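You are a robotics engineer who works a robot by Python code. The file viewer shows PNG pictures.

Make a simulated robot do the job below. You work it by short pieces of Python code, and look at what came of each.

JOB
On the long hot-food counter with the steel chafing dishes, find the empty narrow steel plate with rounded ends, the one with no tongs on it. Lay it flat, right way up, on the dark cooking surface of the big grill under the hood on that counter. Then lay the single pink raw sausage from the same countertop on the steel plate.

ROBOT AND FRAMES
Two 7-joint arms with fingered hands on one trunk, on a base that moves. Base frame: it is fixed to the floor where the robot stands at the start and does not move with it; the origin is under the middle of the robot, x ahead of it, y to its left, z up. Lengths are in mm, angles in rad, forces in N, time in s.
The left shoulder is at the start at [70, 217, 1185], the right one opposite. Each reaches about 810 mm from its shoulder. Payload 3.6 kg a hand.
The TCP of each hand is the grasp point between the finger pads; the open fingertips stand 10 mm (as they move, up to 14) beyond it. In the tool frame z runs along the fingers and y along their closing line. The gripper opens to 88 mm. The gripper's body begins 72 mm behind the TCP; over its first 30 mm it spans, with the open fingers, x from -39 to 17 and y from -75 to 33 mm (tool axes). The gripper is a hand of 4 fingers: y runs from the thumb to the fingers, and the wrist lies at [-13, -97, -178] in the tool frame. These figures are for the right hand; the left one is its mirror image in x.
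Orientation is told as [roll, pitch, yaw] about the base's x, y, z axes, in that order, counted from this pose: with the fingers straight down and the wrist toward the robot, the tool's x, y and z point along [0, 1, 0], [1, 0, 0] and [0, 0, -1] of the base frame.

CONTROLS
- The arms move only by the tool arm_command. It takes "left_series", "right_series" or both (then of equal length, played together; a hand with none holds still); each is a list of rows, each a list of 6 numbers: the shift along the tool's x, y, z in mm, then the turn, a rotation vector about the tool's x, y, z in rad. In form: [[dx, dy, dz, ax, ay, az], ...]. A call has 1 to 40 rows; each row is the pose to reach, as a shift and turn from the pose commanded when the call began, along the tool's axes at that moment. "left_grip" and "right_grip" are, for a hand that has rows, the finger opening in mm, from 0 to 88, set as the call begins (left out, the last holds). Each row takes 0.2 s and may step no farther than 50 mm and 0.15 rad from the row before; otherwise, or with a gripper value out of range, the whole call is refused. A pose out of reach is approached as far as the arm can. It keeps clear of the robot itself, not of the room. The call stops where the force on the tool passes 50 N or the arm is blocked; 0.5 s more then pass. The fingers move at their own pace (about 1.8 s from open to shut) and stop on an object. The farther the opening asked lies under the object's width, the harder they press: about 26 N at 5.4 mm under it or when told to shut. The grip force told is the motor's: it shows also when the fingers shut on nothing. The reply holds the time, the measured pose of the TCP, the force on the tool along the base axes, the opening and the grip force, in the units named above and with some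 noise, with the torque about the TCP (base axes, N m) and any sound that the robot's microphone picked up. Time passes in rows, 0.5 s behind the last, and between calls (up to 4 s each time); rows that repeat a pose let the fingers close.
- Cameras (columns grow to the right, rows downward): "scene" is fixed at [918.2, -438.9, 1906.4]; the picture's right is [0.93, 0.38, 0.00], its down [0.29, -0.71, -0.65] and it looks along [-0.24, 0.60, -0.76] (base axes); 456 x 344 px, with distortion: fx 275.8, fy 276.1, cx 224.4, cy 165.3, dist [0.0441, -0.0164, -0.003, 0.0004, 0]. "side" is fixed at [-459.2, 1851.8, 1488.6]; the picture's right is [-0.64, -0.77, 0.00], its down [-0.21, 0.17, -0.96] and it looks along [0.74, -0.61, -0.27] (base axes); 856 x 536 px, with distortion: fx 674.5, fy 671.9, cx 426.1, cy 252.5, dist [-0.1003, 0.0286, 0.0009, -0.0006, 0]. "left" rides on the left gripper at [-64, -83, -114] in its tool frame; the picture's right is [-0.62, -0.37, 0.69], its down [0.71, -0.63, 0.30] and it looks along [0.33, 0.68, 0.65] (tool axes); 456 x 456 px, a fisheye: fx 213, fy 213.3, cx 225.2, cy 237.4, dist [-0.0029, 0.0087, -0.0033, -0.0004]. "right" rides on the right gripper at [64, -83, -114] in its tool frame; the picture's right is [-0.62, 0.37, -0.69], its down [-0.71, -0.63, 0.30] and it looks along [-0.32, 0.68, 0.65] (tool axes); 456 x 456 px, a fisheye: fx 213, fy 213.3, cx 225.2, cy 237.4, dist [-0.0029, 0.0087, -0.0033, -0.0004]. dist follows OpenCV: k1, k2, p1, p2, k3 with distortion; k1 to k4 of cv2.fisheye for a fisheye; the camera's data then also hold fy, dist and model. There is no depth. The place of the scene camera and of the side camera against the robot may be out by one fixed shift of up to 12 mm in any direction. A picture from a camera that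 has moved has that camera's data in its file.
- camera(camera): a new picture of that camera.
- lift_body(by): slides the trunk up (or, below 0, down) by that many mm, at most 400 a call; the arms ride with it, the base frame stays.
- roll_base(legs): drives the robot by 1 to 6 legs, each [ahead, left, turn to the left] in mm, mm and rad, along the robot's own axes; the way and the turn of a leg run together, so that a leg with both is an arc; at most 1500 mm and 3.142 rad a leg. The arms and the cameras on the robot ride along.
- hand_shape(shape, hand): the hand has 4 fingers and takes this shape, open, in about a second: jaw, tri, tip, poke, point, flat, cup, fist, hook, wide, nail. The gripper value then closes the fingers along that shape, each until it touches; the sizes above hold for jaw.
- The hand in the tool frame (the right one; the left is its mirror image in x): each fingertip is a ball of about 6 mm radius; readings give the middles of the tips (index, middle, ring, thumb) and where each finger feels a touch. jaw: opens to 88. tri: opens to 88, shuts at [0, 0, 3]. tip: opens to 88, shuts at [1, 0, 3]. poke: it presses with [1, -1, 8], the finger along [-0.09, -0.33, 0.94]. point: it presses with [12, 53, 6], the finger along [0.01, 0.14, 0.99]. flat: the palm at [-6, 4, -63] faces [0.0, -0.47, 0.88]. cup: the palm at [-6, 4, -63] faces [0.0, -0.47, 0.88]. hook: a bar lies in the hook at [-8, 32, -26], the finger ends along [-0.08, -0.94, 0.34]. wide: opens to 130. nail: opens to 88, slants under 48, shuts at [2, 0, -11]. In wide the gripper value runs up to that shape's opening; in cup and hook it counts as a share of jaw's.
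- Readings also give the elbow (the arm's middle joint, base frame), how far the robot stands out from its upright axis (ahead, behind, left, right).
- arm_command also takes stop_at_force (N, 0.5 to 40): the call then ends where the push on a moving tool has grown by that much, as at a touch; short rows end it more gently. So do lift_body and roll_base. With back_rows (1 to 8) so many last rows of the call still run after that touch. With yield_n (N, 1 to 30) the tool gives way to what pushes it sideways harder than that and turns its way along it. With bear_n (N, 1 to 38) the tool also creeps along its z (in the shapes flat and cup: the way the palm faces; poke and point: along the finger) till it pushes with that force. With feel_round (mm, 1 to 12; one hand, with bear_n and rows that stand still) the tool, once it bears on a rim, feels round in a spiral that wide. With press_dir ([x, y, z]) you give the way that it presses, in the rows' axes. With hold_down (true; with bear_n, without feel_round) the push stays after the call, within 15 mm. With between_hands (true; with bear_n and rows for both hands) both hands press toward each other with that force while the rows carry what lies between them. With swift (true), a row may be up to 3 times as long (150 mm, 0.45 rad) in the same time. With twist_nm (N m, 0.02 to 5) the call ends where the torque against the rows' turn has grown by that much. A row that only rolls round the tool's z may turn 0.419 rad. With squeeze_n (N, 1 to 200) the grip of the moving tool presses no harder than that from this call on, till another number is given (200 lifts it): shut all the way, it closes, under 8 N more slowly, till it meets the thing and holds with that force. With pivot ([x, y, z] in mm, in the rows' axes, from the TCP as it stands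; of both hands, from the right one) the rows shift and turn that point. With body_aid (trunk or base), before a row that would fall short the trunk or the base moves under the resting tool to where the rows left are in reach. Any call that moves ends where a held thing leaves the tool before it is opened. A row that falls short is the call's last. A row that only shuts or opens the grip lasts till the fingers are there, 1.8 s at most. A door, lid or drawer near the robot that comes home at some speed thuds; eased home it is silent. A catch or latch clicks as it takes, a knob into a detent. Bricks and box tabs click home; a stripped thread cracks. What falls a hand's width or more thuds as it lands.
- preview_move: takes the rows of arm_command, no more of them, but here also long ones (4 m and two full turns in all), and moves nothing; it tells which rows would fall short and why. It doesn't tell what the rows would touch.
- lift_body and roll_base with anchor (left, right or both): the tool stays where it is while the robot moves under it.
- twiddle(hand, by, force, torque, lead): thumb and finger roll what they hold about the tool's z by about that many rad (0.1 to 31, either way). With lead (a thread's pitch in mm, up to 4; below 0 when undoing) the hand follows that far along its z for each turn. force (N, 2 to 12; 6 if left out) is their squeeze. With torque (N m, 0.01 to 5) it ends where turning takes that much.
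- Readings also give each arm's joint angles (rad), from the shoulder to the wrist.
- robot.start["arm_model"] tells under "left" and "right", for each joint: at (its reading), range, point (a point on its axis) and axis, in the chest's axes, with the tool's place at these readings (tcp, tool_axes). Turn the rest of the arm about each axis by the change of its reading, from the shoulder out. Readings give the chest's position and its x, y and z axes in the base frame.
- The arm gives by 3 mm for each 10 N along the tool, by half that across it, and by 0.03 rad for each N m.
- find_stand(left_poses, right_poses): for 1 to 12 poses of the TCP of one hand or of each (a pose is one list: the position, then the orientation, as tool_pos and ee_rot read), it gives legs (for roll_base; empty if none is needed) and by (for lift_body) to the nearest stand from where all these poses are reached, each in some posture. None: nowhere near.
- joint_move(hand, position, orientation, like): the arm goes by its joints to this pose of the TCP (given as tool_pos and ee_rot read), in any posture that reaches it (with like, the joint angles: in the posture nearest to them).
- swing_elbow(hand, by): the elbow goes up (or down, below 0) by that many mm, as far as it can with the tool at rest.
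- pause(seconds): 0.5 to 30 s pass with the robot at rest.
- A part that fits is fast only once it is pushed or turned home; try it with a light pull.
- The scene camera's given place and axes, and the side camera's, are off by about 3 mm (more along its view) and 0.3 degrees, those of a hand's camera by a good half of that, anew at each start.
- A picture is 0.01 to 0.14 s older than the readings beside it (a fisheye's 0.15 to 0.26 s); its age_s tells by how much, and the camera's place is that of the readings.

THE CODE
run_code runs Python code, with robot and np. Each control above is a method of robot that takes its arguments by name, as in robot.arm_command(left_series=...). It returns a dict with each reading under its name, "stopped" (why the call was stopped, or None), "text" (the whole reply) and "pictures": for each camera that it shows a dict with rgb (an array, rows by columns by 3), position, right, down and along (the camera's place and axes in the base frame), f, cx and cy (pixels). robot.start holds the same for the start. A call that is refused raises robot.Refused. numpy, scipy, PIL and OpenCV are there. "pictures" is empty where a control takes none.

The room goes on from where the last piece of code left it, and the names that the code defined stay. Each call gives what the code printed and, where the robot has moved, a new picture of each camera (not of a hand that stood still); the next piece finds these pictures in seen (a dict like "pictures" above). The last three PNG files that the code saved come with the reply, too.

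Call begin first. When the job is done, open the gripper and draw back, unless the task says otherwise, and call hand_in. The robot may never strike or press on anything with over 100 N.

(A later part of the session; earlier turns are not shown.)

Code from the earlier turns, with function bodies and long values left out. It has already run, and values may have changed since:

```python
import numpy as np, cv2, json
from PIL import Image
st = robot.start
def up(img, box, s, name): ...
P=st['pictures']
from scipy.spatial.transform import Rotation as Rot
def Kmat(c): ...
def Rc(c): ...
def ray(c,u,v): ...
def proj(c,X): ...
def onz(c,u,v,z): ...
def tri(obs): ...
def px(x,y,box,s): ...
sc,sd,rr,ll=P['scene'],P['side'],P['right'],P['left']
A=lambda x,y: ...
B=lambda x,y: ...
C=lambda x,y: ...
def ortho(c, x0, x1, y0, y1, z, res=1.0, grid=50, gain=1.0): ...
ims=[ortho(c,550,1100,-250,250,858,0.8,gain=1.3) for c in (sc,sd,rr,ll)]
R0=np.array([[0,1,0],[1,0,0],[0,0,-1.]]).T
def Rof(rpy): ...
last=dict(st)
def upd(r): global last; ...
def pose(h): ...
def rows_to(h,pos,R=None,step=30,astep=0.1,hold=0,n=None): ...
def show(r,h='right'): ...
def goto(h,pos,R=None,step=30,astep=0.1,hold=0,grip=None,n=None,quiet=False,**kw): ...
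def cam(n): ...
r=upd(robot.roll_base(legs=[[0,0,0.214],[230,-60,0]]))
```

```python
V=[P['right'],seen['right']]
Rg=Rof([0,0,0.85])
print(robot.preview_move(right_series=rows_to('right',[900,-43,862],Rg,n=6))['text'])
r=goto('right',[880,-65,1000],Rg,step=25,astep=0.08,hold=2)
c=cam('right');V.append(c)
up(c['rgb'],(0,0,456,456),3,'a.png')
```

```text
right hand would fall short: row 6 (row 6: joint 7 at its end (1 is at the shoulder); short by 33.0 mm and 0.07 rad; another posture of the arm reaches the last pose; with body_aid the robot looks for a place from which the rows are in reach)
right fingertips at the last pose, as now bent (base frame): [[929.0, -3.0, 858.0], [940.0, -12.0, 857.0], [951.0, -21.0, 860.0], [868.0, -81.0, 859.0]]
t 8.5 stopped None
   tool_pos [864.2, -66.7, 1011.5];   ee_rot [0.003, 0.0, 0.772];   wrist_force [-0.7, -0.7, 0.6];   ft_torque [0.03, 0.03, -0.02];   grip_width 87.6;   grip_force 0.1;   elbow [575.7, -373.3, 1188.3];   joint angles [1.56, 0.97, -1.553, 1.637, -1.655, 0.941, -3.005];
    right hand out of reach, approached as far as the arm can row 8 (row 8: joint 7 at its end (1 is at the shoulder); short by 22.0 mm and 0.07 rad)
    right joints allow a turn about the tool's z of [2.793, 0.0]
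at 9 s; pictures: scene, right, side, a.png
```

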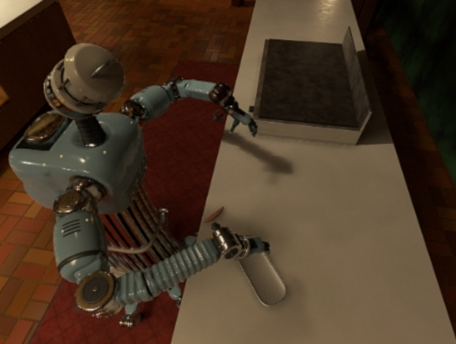

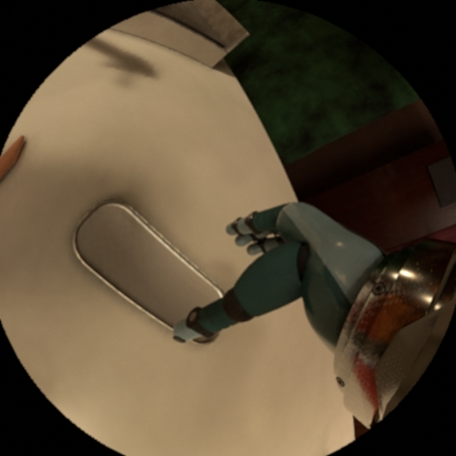

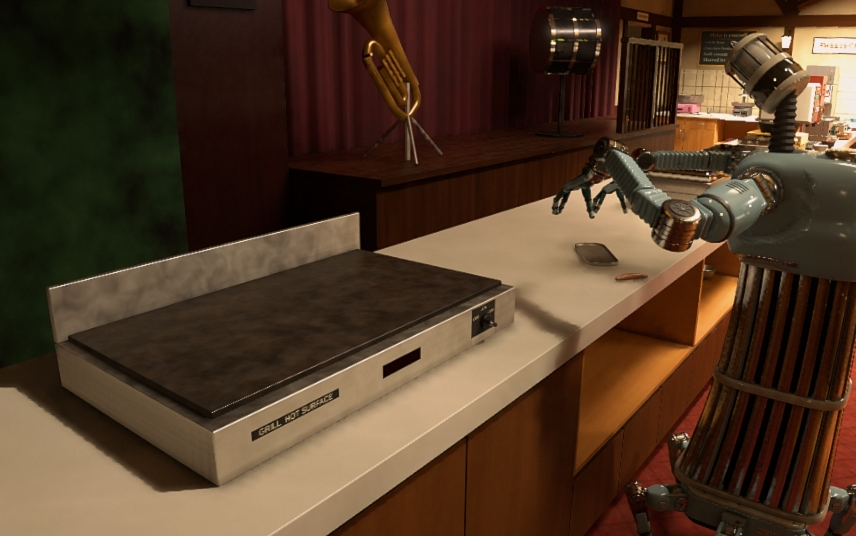

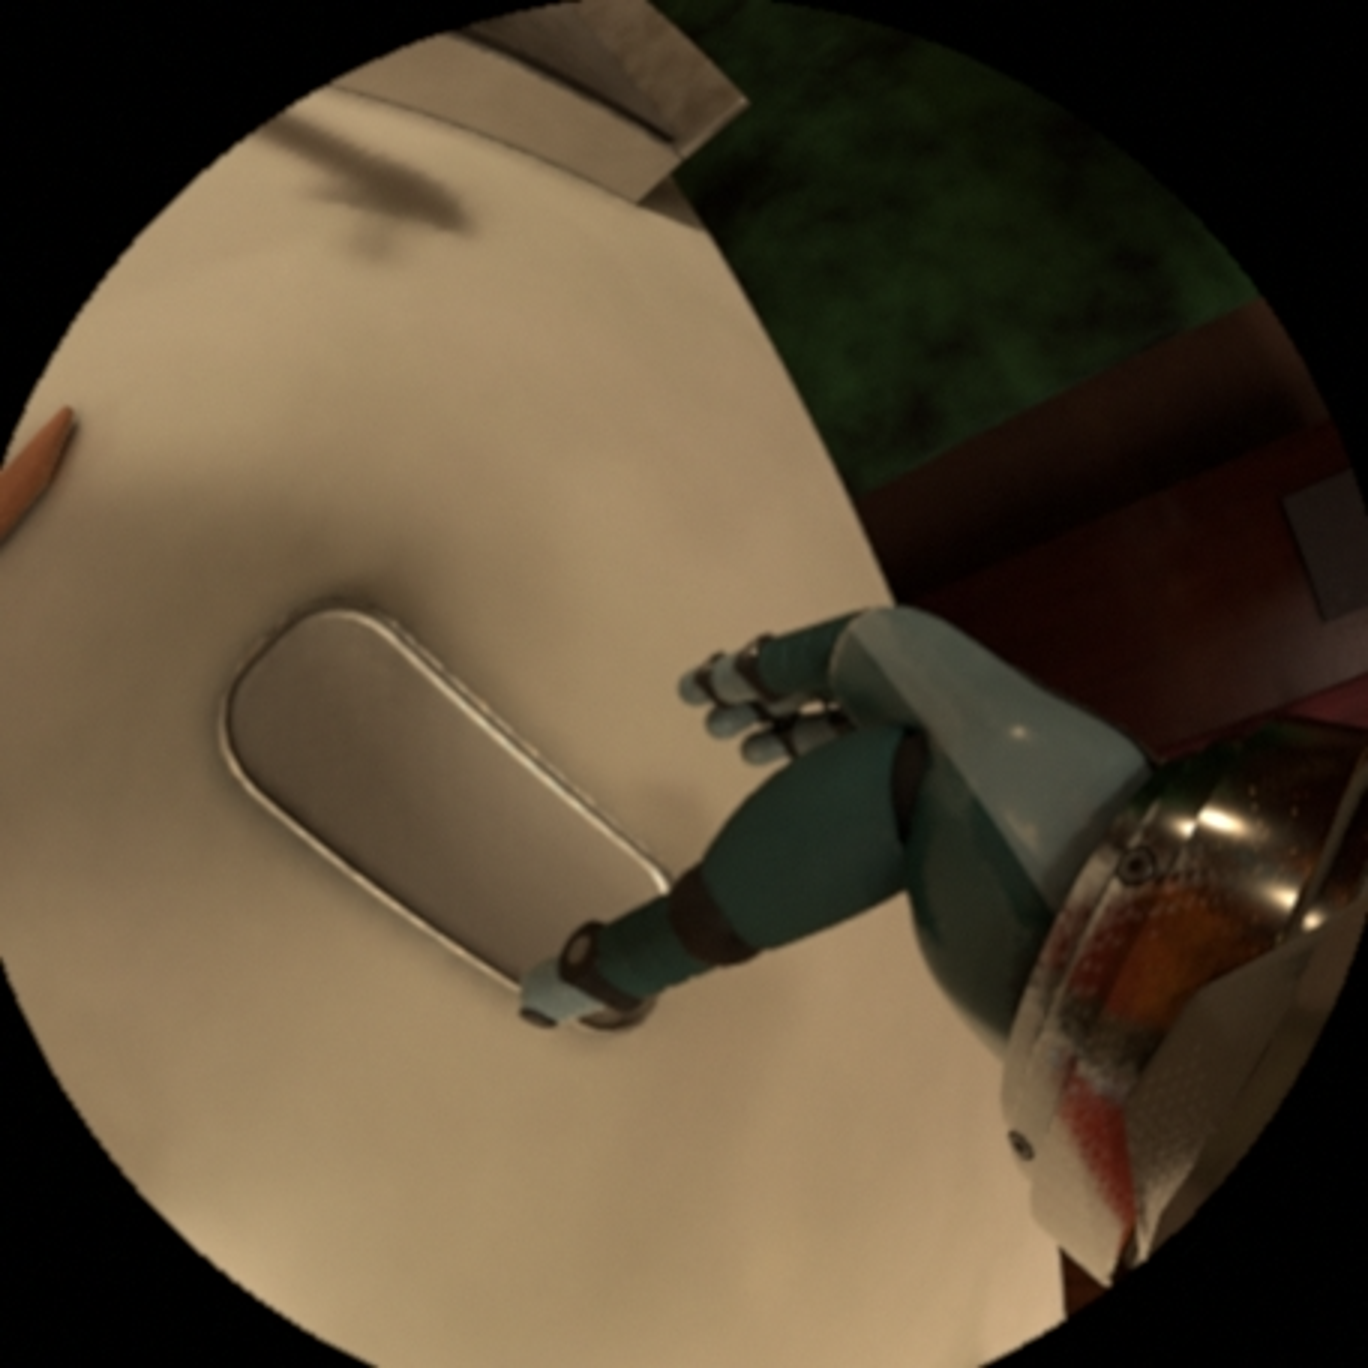

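```python
r=goto('right',[820,-90,1130],Rof([0,0,0.6]),step=25,astep=0.08,hold=1)
V.append(cam('right'))
j=list(last['right_joint angles'])
like=[j[0],j[1],j[2],j[3],j[4]+np.pi,-j[5],j[6]+np.pi]
print(like)
try:
    r=upd(robot.joint_move(hand='right',position=[820,-90,1130],orientation=[0,0,0.85],like=like)); show(r)
except robot.Refused as e: print('refused',e)
```

```text
t 11.0 stopped None
   tool_pos [819.3, -91.6, 1130.5];   ee_rot [0.003, 0.002, 0.603];   wrist_force [-0.1, -0.5, -0.4];   ft_torque [-0.02, -0.01, 0.01];   grip_width 87.6;   grip_force 0.1;   elbow [551.7, -397.8, 1218.1];   joint angles [1.752, 1.084, -1.436, 1.827, -1.649, 1.236, -2.747];
    right joints allow a turn about the tool's z of [2.618, -0.175]
[1.752, 1.084, -1.436, 1.827, 1.492592653589793, -1.236, 0.39459265358979323]
t 15.9 stopped None
   tool_pos [821.0, -89.2, 1129.7];   ee_rot [0.005, 0.002, 0.852];   wrist_force [-0.9, 0.5, -0.9];   ft_torque [0.0, -0.01, 0.0];   grip_width 87.7;   grip_force 0.0;   elbow [562.2, -391.8, 1184.0];   joint angles [1.461, 1.037, -1.091, 1.751, 1.545, -1.318, 0.068];
at 16 s; pictures: scene, right, side
```

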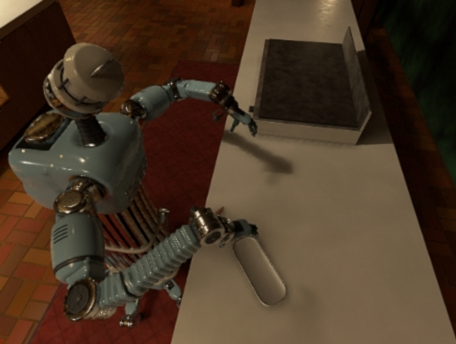

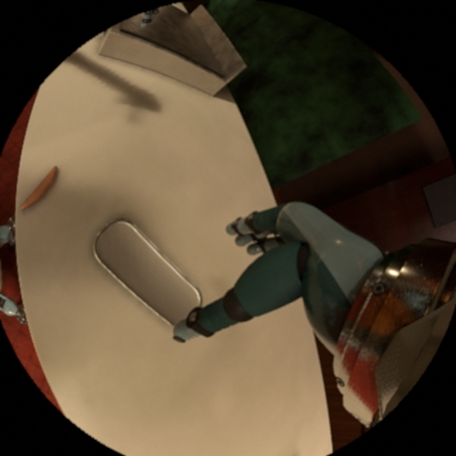

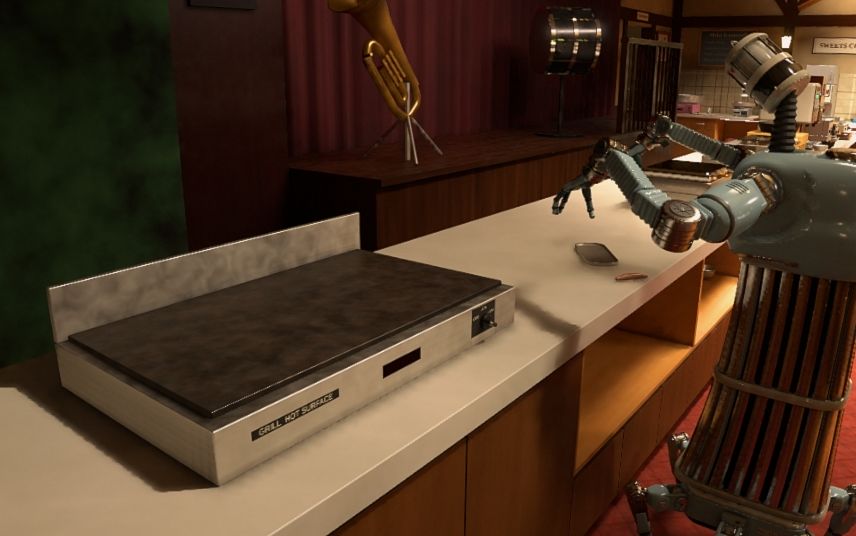

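```python
V.append(seen['right'])
r=upd(robot.hand_shape(shape='wide',hand='right')); show(r); print(r['right_fingertips'])
r=goto('right',[850,-190,915],Rof([0,0,0.85]),step=25,hold=3)
V.append(cam('right'))
up(V[-1]['rgb'],(0,0,456,456),3,'a.png')
r=goto('right',[900,-43,930],Rof([0,0,0.85]),step=25,hold=3)
V.append(cam('right'))
up(V[-1]['rgb'],(0,0,456,456),3,'b.png')
```

```text
t 16.8 stopped None
   tool_pos [821.3, -88.9, 1129.7];   ee_rot [0.003, 0.002, 0.852];   wrist_force [-0.5, -0.7, 0.2];   ft_torque [-0.02, 0.0, -0.01];   grip_width 128.9;   grip_force 0.0;   elbow [562.2, -391.8, 1184.0];   joint angles [1.461, 1.037, -1.091, 1.751, 1.545, -1.318, 0.066];
[[5.1, 68.8, -11.1], [-8.3, 69.8, -10.7], [-23.1, 70.4, -13.0], [-1.6, -70.0, -12.4]]
t 19.5 stopped None
   tool_pos [849.9, -191.9, 915.5];   ee_rot [-0.009, 0.0, 0.85];   wrist_force [-0.7, 0.9, 0.2];   ft_torque [-0.01, 0.03, 0.03];   grip_width 129.2;   grip_force 0.0;   elbow [512.7, -427.9, 1138.4];   joint angles [1.059, 1.232, -1.222, 1.632, 1.599, -0.822, -0.344];
    left_mean force [0.18, -0.2, -0.39]
    right_mean force [0.0, -0.11, -0.35]
    right joints allow a turn about the tool's z of [3.316, -2.443]
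t 22.0 stopped None
   tool_pos [900.6, -43.4, 931.9];   ee_rot [0.004, -0.002, 0.846];   wrist_force [-0.1, -0.3, -0.4];   ft_torque [0.01, -0.02, -0.01];   grip_width 129.2;   grip_force 0.1;   elbow [594.1, -328.6, 1118.6];   joint angles [1.215, 0.766, -1.274, 1.358, 1.374, -0.915, -0.094];
    left_mean force [0.04, -0.1, 0.07]
    right_mean force [-0.18, 0.04, 0.0]
    right joints allow a turn about the tool's z of [2.443, -1.047]
at 22 s; pictures: scene, right, side, a.png, b.png
```

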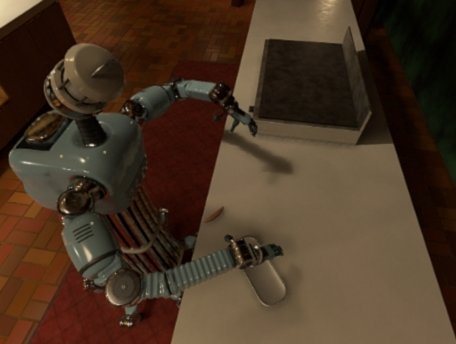

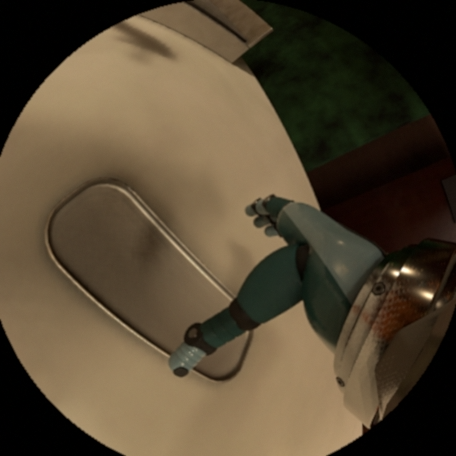

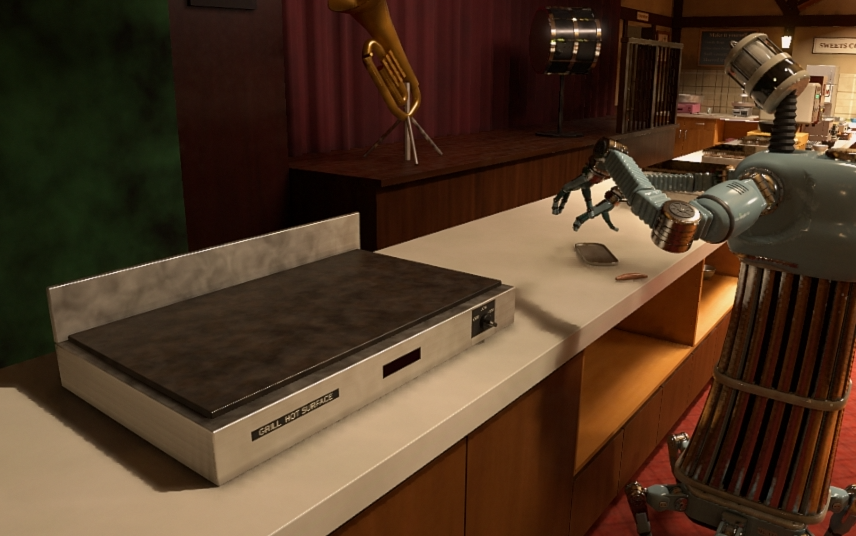

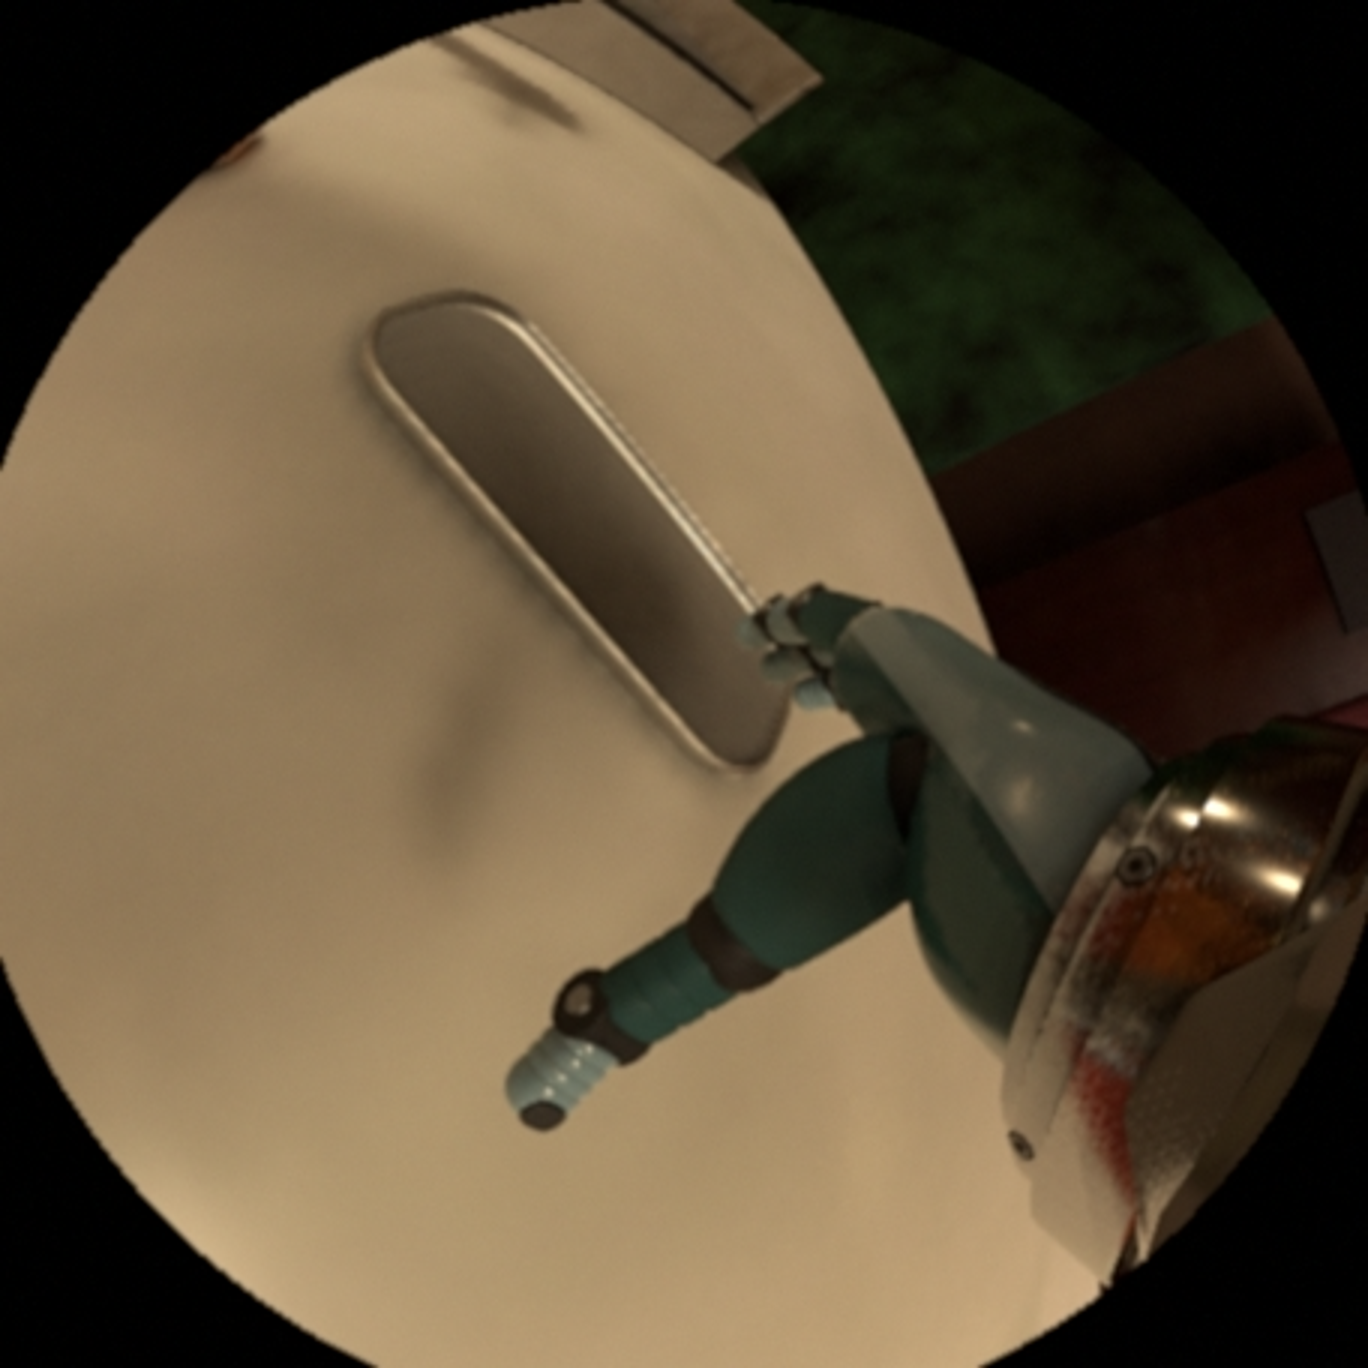

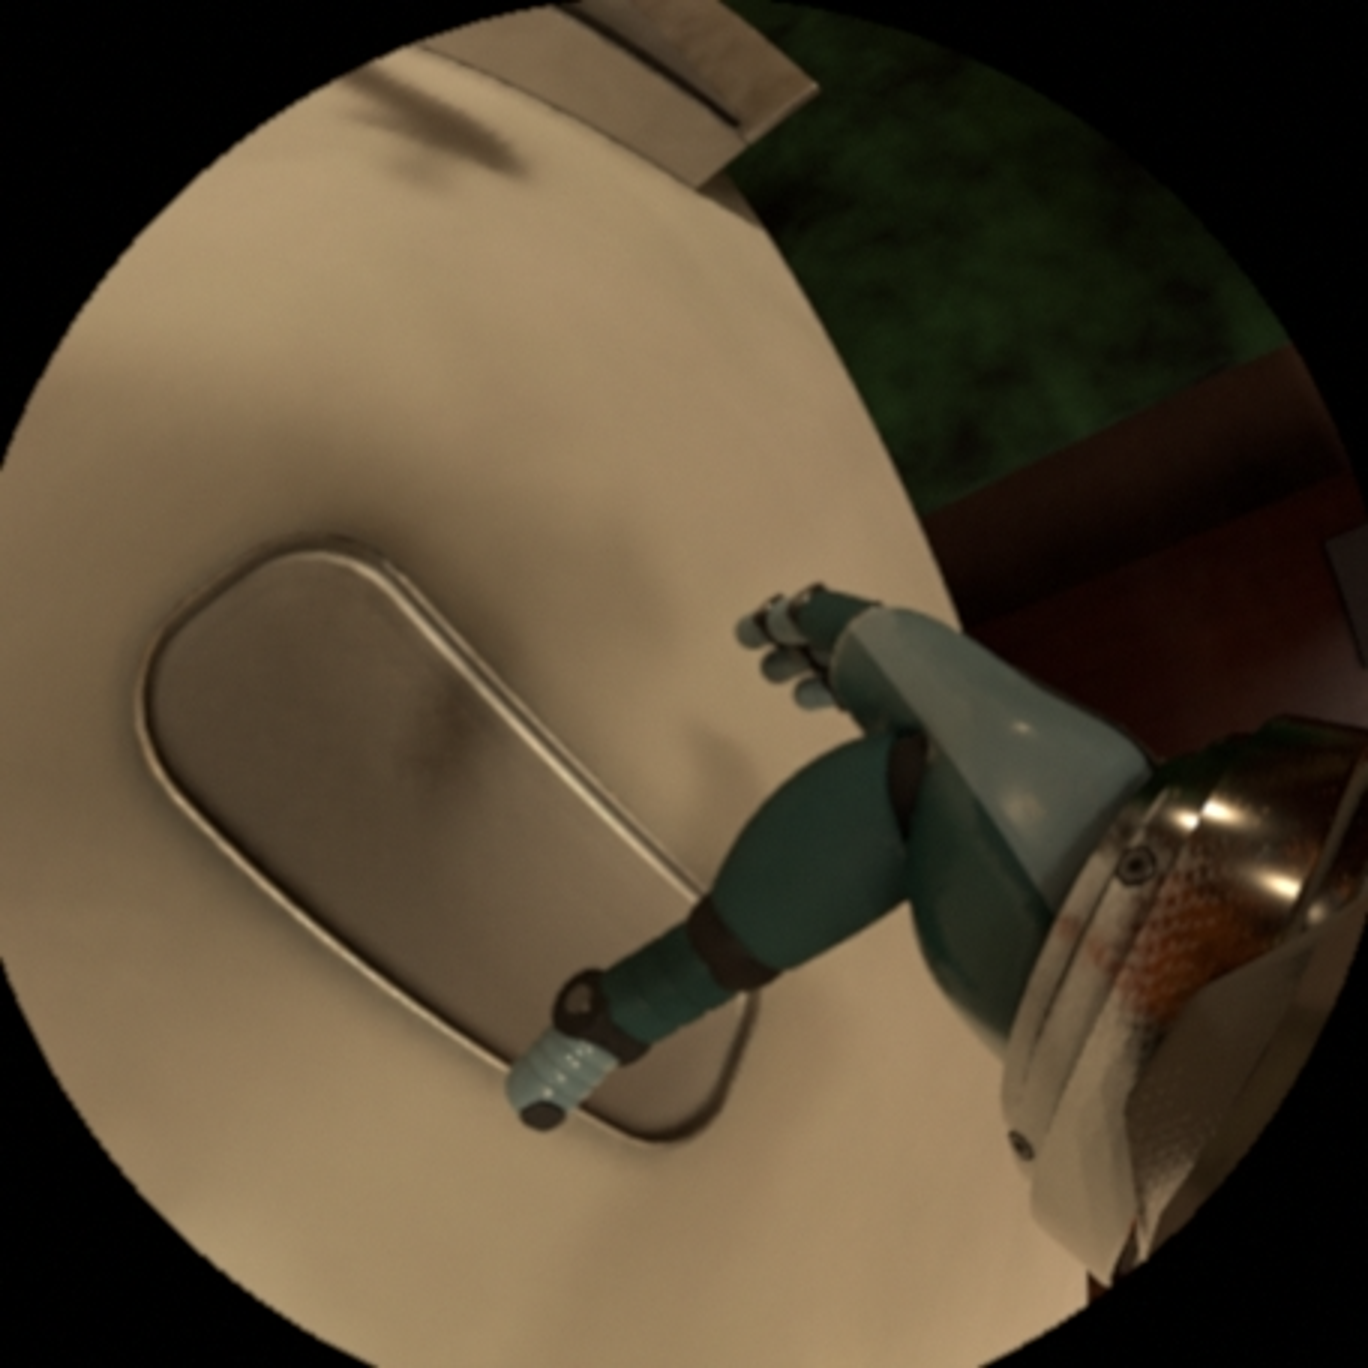

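```python
def orthoF(c,cen,yaw,hx,hy,z,res=0.5,grid=25,gain=1.0):
    # picture: up = tool y (yaw dir), left = tool x
    ey=np.array([np.cos(yaw),np.sin(yaw)]); ex=np.array([-np.sin(yaw),np.cos(yaw)])
    a=np.arange(hx,-hx,-res); b=np.arange(hy,-hy,-res)
    Ag,Bg=np.meshgrid(a,b)
    XY=np.array(cen[:2])+Ag.ravel()[:,None]*ex+Bg.ravel()[:,None]*ey
    uv=proj(c,np.c_[XY,np.full(len(XY),z)]).astype(np.float32)
    im=cv2.remap(c['rgb'],uv[:,0].reshape(Ag.shape),uv[:,1].reshape(Ag.shape),cv2.INTER_CUBIC)
    im=np.clip(im.astype(float)*gain,0,255).astype(np.uint8)
    ov=im.copy()
    ga=np.arange(-np.floor(hx/grid)*grid,hx,grid); gb=np.arange(-np.floor(hy/grid)*grid,hy,grid)
    for v in gb: r=int(round((hy-v)/res)); cv2.line(ov,(0,r),(im.shape[1],r),(0,255,255),1)
    for v in ga: r=int(round((hx-v)/res)); cv2.line(ov,(r,0),(r,im.shape[0]),(0,255,255),1)
    im=cv2.addWeighted(im,.8,ov,.2,0)
    for v in gb: r=int(round((hy-v)/res)); cv2.putText(im,str(int(v)),(2,r-2),0,.35,(255,255,0),1)
    for v in ga: r=int(round((hx-v)/res)); cv2.putText(im,str(int(v)),(r+2,10),0,.35,(255,255,0),1)
    return im
print([v['position'] for v in V])
cols=[]
for z in (855,862):
    cols.append(np.vstack([orthoF(V[i],[900,-43],0.85,165,75,z,gain=1.4) for i in (1,2,5,6)]))
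Image.fromarray(np.hstack(cols)).save('a.png')
```

```text
[array([ 381.5, -114.2, 1228.2]), array([ 634.6,  -36.7, 1229.8]), array([ 759.7,  -79.8, 1126.6]), array([ 713.1,  -85.2, 1244.3]), array([ 717.1, -110.6, 1244.1]), array([ 744.6, -212.3, 1029.6]), array([ 795.3,  -64.2, 1045.2])]
at 22 s; pictures: a.png
```

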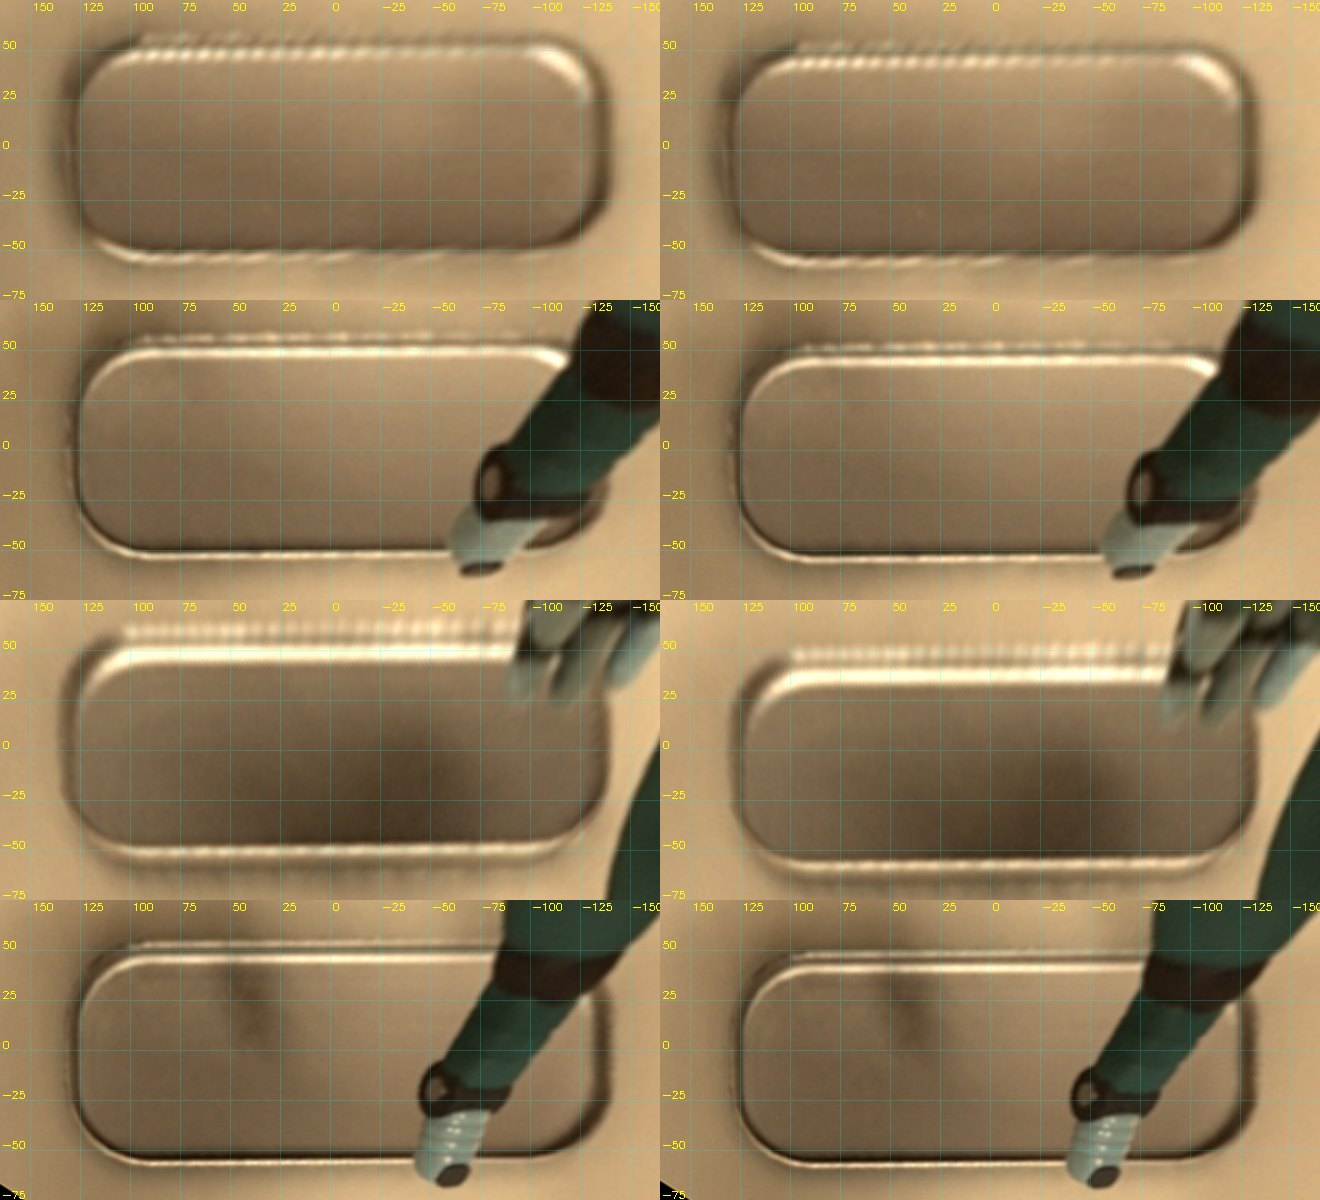

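```python
Rg=Rof([0,0,0.86])
for g in (120,113,107,101,95,122):
    r=upd(robot.arm_command(right_series=[[0]*6]*4,right_grip=g))
    print(g,r['right_grip_width'],r['right_fingertips'])
print(r['text'])
```

```text
120 120.5 [[5.4, 64.1, -8.1], [-8.3, 66.2, -7.0], [-23.4, 66.6, -9.2], [-0.7, -65.5, -9.2]]
113 112.7 [[5.3, 62.0, -6.3], [-9.3, 62.0, -4.3], [-23.0, 63.1, -8.0], [-0.2, -63.7, -5.8]]
107 106.8 [[4.7, 59.2, -3.1], [-9.3, 59.0, -2.1], [-22.9, 60.5, -4.7], [0.0, -59.1, -3.5]]
101 100.9 [[4.9, 56.5, -1.0], [-8.7, 56.8, 0.5], [-22.8, 57.0, -2.8], [-0.7, -56.0, -1.9]]
95 95.8 [[5.4, 53.1, 0.0], [-9.6, 54.4, 2.5], [-23.1, 54.1, -1.3], [-0.1, -54.3, -0.8]]
122 122.0 [[5.0, 66.6, -9.1], [-9.0, 67.4, -7.6], [-22.8, 67.0, -10.7], [-0.1, -66.7, -9.3]]
time_s: 30.6
left_tool_pos: [671.3, 378.9, 1095.6]
left_ee_rot: [-0.003, 0.0, 0.217]
left_wrist_force: [0.0, -0.2, -0.4]
left_mean force: [0.1, -0.14, 0.05]
left_ft_torque: [-0.02, -0.04, 0.02]
left_grip_width: 87.6
left_grip_force: 0.1
left_shape: jaw
left_fingertips: [[-4.2, 48.5, 1.6], [9.0, 49.9, 3.0], [22.6, 49.8, -0.4], [-0.3, -50.5, 1.3]]
left_joint angles: [0.934, 1.239, -0.593, 2.066, 1.154, -1.482, 0.66]
left_elbow: [301.3, 489.1, 1146.2]
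right_tool_pos: [900.5, -43.4, 932.0]
right_ee_rot: [0.004, -0.002, 0.846]
right_wrist_force: [-0.7, 0.5, 0.1]
right_mean force: [0.2, -0.09, 0.03]
right_ft_torque: [-0.01, 0.0, -0.01]
right_grip_width: 122.0
right_grip_force: 0.0
right_shape: wide
right_fingertips: [[5.0, 66.6, -9.1], [-9.0, 67.4, -7.6], [-22.8, 67.0, -10.7], [-0.1, -66.7, -9.3]]
right_joint angles: [1.215, 0.766, -1.274, 1.358, 1.374, -0.915, -0.094]
right_elbow: [594.1, -328.6, 1118.6]
right joints allow a turn about the tool's z of: [2.443, -1.047]
trunk travel left (down, up): [-679.0, 261.0]
robot x, y, heading: [238.5, -9.9, 0.218]
stands out: [716.0, 321.0, 549.0, 461.0]
chest position: [238.8, -8.9, 1188.0]
chest axes: [[0.9765, 0.2155, 0.0], [-0.2155, 0.9765, 0.0], [0.0, 0.0, 1.0]]
at 31 s; pictures: scene, right, side
```

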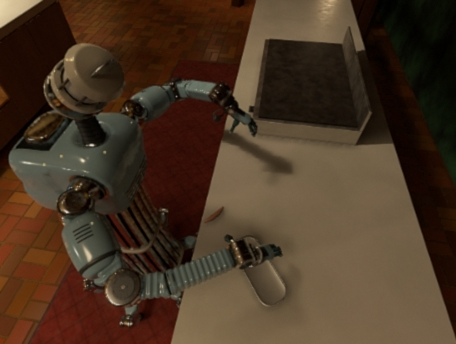

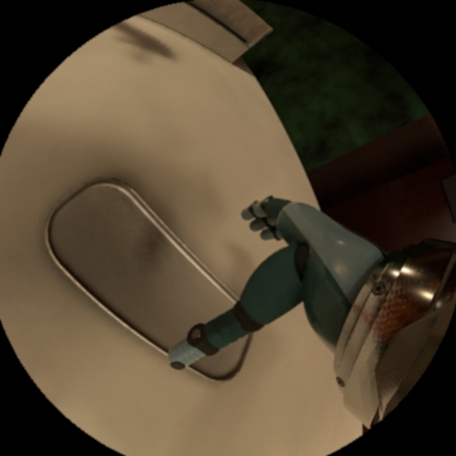

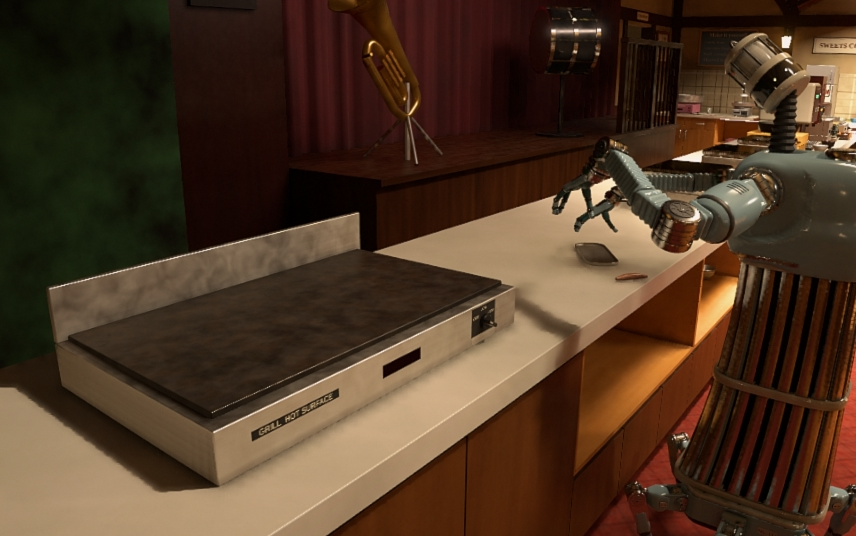

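```python
G=np.array([895.4,-43.0])
r=goto('right',[*G,872],Rg,step=12,hold=3)
c=cam('right');V.append(c)
p,R=pose('right')
im=cv2.resize(c['rgb'],None,fx=3,fy=3,interpolation=cv2.INTER_CUBIC)
for t in r['right_fingertips']:
    X=p+R@np.array(t)
    for Y,col in ((X,(0,255,0)),([X[0],X[1],858],(255,0,0))):
        u=(proj(c,Y)[0]+.5)*3-.5; cv2.circle(im,(int(u[0]),int(u[1])),4,col,-1)
Image.fromarray(im).save('a.png')
Image.fromarray(orthoF(c,G,0.86,165,85,860,res=0.3,gain=1.4)).save('b.png')
```

```text
t 32.5 stopped None
   tool_pos [893.2, -42.7, 870.5];   ee_rot [0.002, -0.003, 0.866];   wrist_force [-0.2, -0.5, 0.5];   ft_torque [0.04, 0.02, -0.02];   grip_width 122.0;   grip_force 0.2;   elbow [588.5, -323.1, 1097.8];   joint angles [1.112, 0.731, -1.286, 1.295, 1.354, -0.808, -0.157];
    left_mean force [0.3, 0.3, -0.13]
    right_mean force [0.22, 0.03, -0.21]
    right joints allow a turn about the tool's z of [2.269, -0.873]
at 33 s; pictures: scene, right, side, a.png, b.png
```

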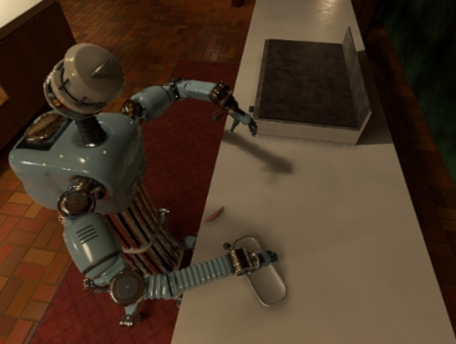

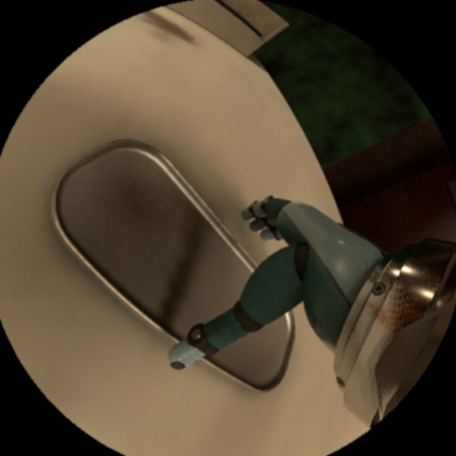

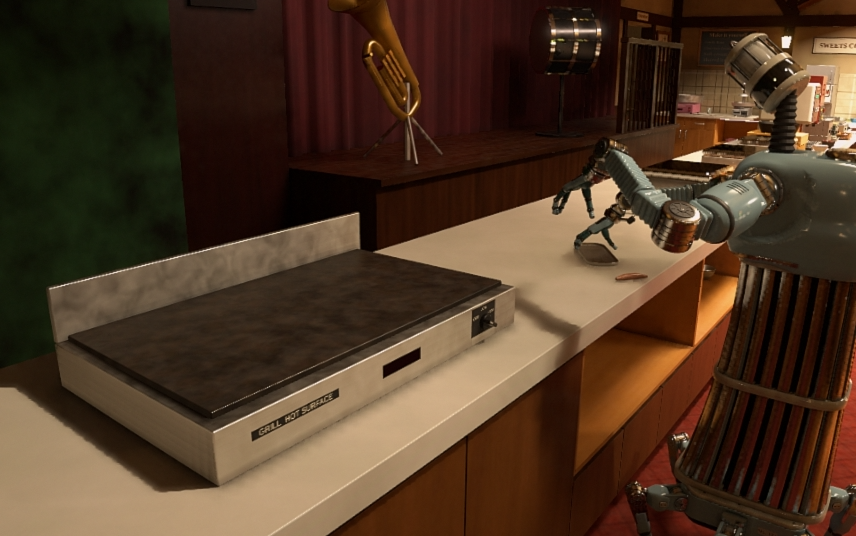

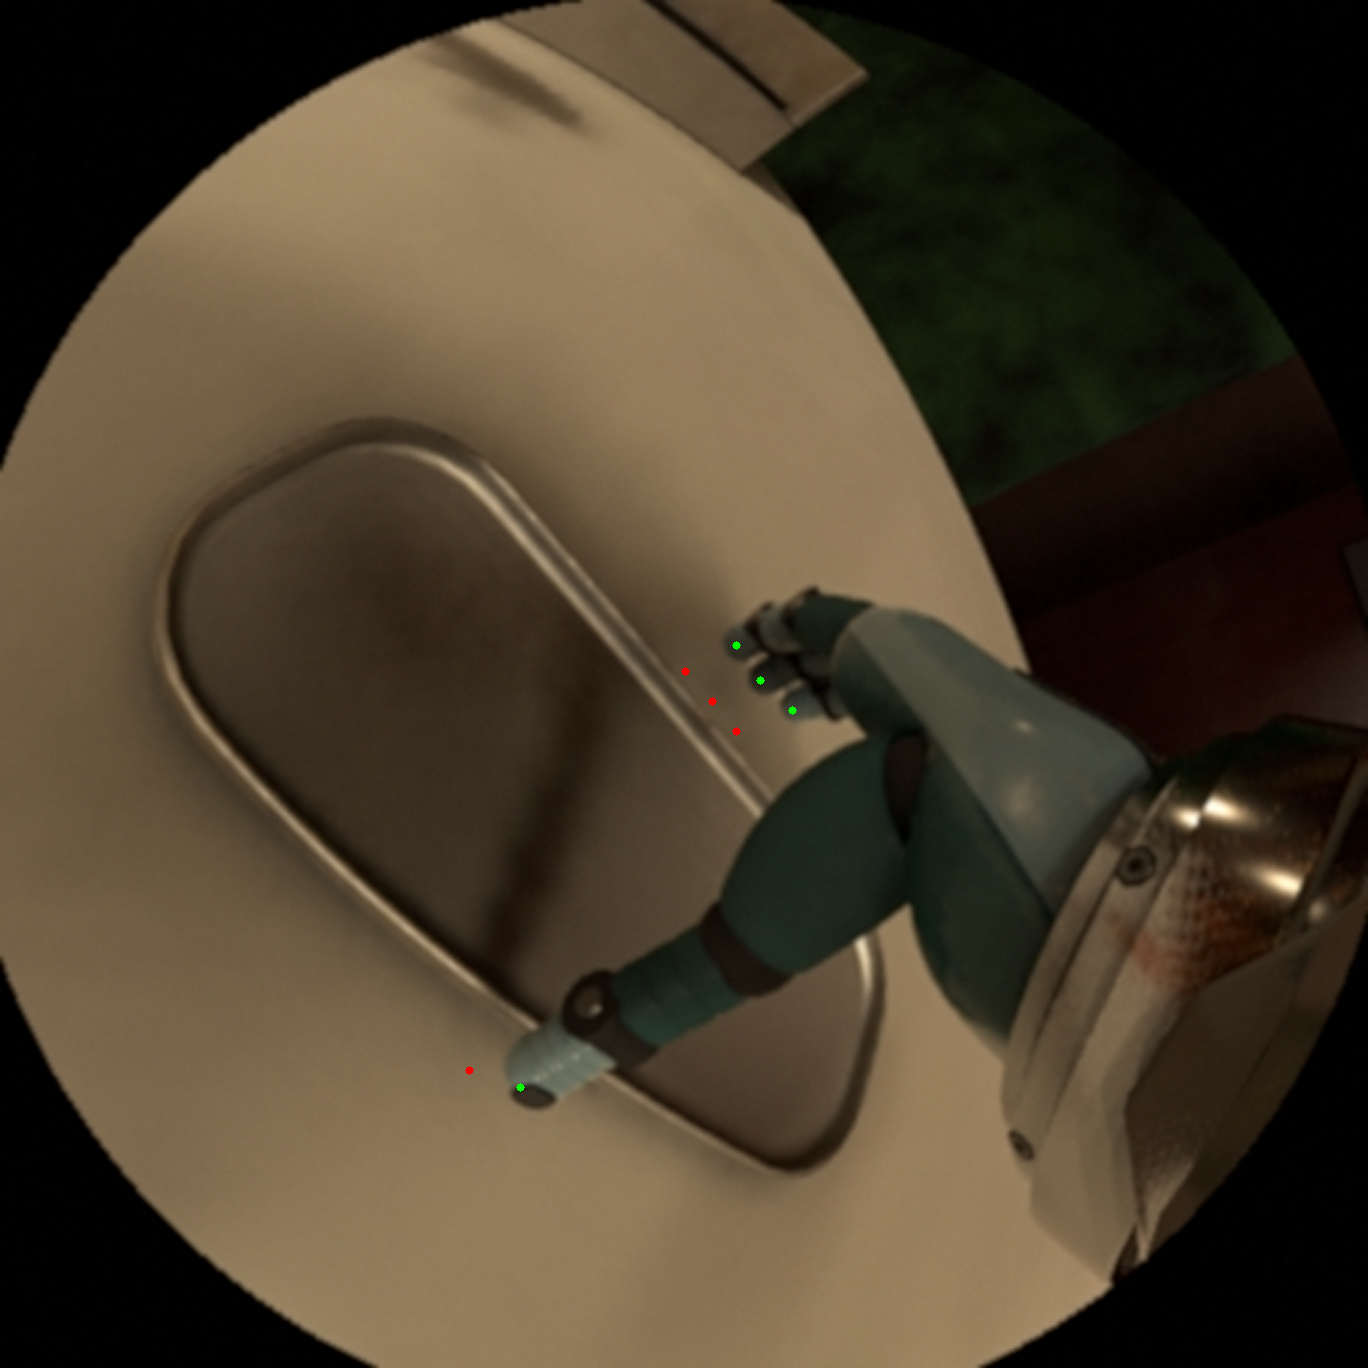

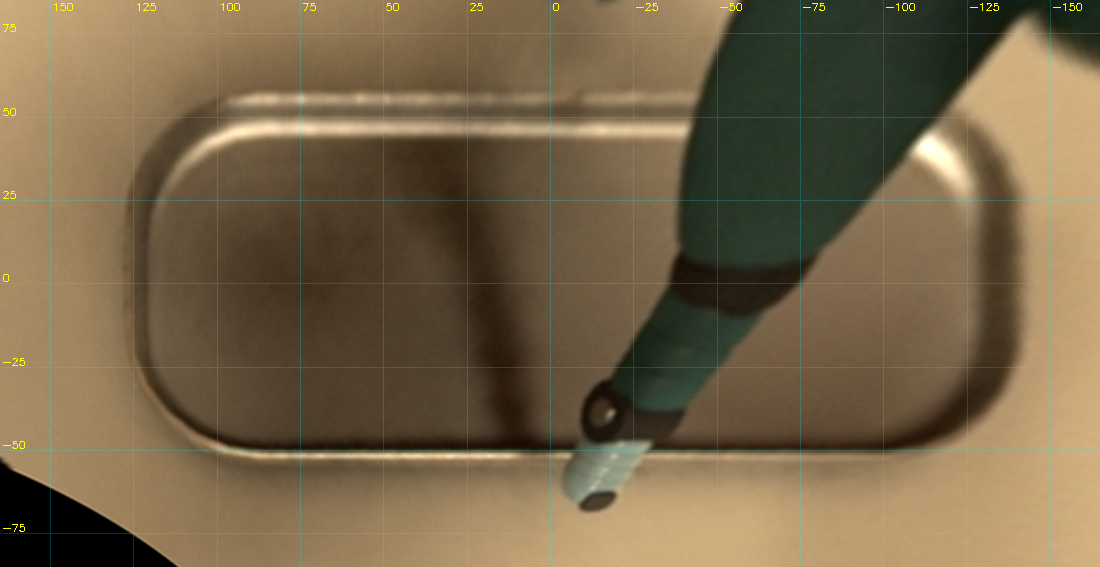

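```python
r=upd(robot.arm_command(right_series=[[0,0,z,0,0,0] for z in list(np.arange(4,13,4.))+list(np.arange(13.5,30,1.5))],stop_at_force=2.0))
print(r['text'])
c=cam('right');V.append(c)
up(c['rgb'],(0,0,456,456),3,'a.png')
```

```text
time_s: 35.4
left_tool_pos: [671.1, 378.9, 1095.6]
left_ee_rot: [-0.003, 0.0, 0.217]
left_wrist_force: [0.8, -0.5, -0.7]
left_ft_torque: [0.0, 0.02, -0.02]
left_grip_width: 87.6
left_grip_force: 0.0
left_shape: jaw
left_fingertips: [[-4.2, 48.5, 1.6], [9.0, 49.9, 3.0], [22.6, 49.8, -0.4], [-0.3, -50.5, 1.3]]
left_joint angles: [0.934, 1.239, -0.593, 2.066, 1.154, -1.482, 0.66]
left_elbow: [301.3, 489.1, 1146.2]
right_tool_pos: [893.2, -42.8, 848.7]
right_ee_rot: [0.002, -0.001, 0.866]
right_wrist_force: [-0.4, -0.8, 1.0]
right_ft_torque: [-0.03, 0.06, -0.01]
right_grip_width: 122.3
right_grip_force: 0.0
right_shape: wide
right_fingertips: [[5.0, 66.6, -9.1], [-9.0, 67.4, -7.6], [-22.8, 67.0, -10.7], [0.4, -68.4, -8.9]]
right_touch: [-, -, -, [-0.6, -56.3, -12.3]]
right_joint angles: [1.079, 0.71, -1.288, 1.257, 1.349, -0.775, -0.182]
right_elbow: [588.4, -316.9, 1089.1]
right joints allow a turn about the tool's z of: [2.269, -0.873]
trunk travel left (down, up): [-678.0, 262.0]
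robot x, y, heading: [238.5, -9.9, 0.218]
stands out: [710.0, 321.0, 549.0, 448.0]
chest position: [238.6, -9.0, 1187.9]
chest axes: [[0.9765, 0.2155, 0.0001], [-0.2155, 0.9765, 0.0], [-0.0001, -0.0001, 1.0]]
stopped in row 12 (right hand): the force on the tool changed by as much as was asked; the commanded pose now lies on the row's line, as far along as the tool got
at 35 s; pictures: scene, right, side, a.png
```

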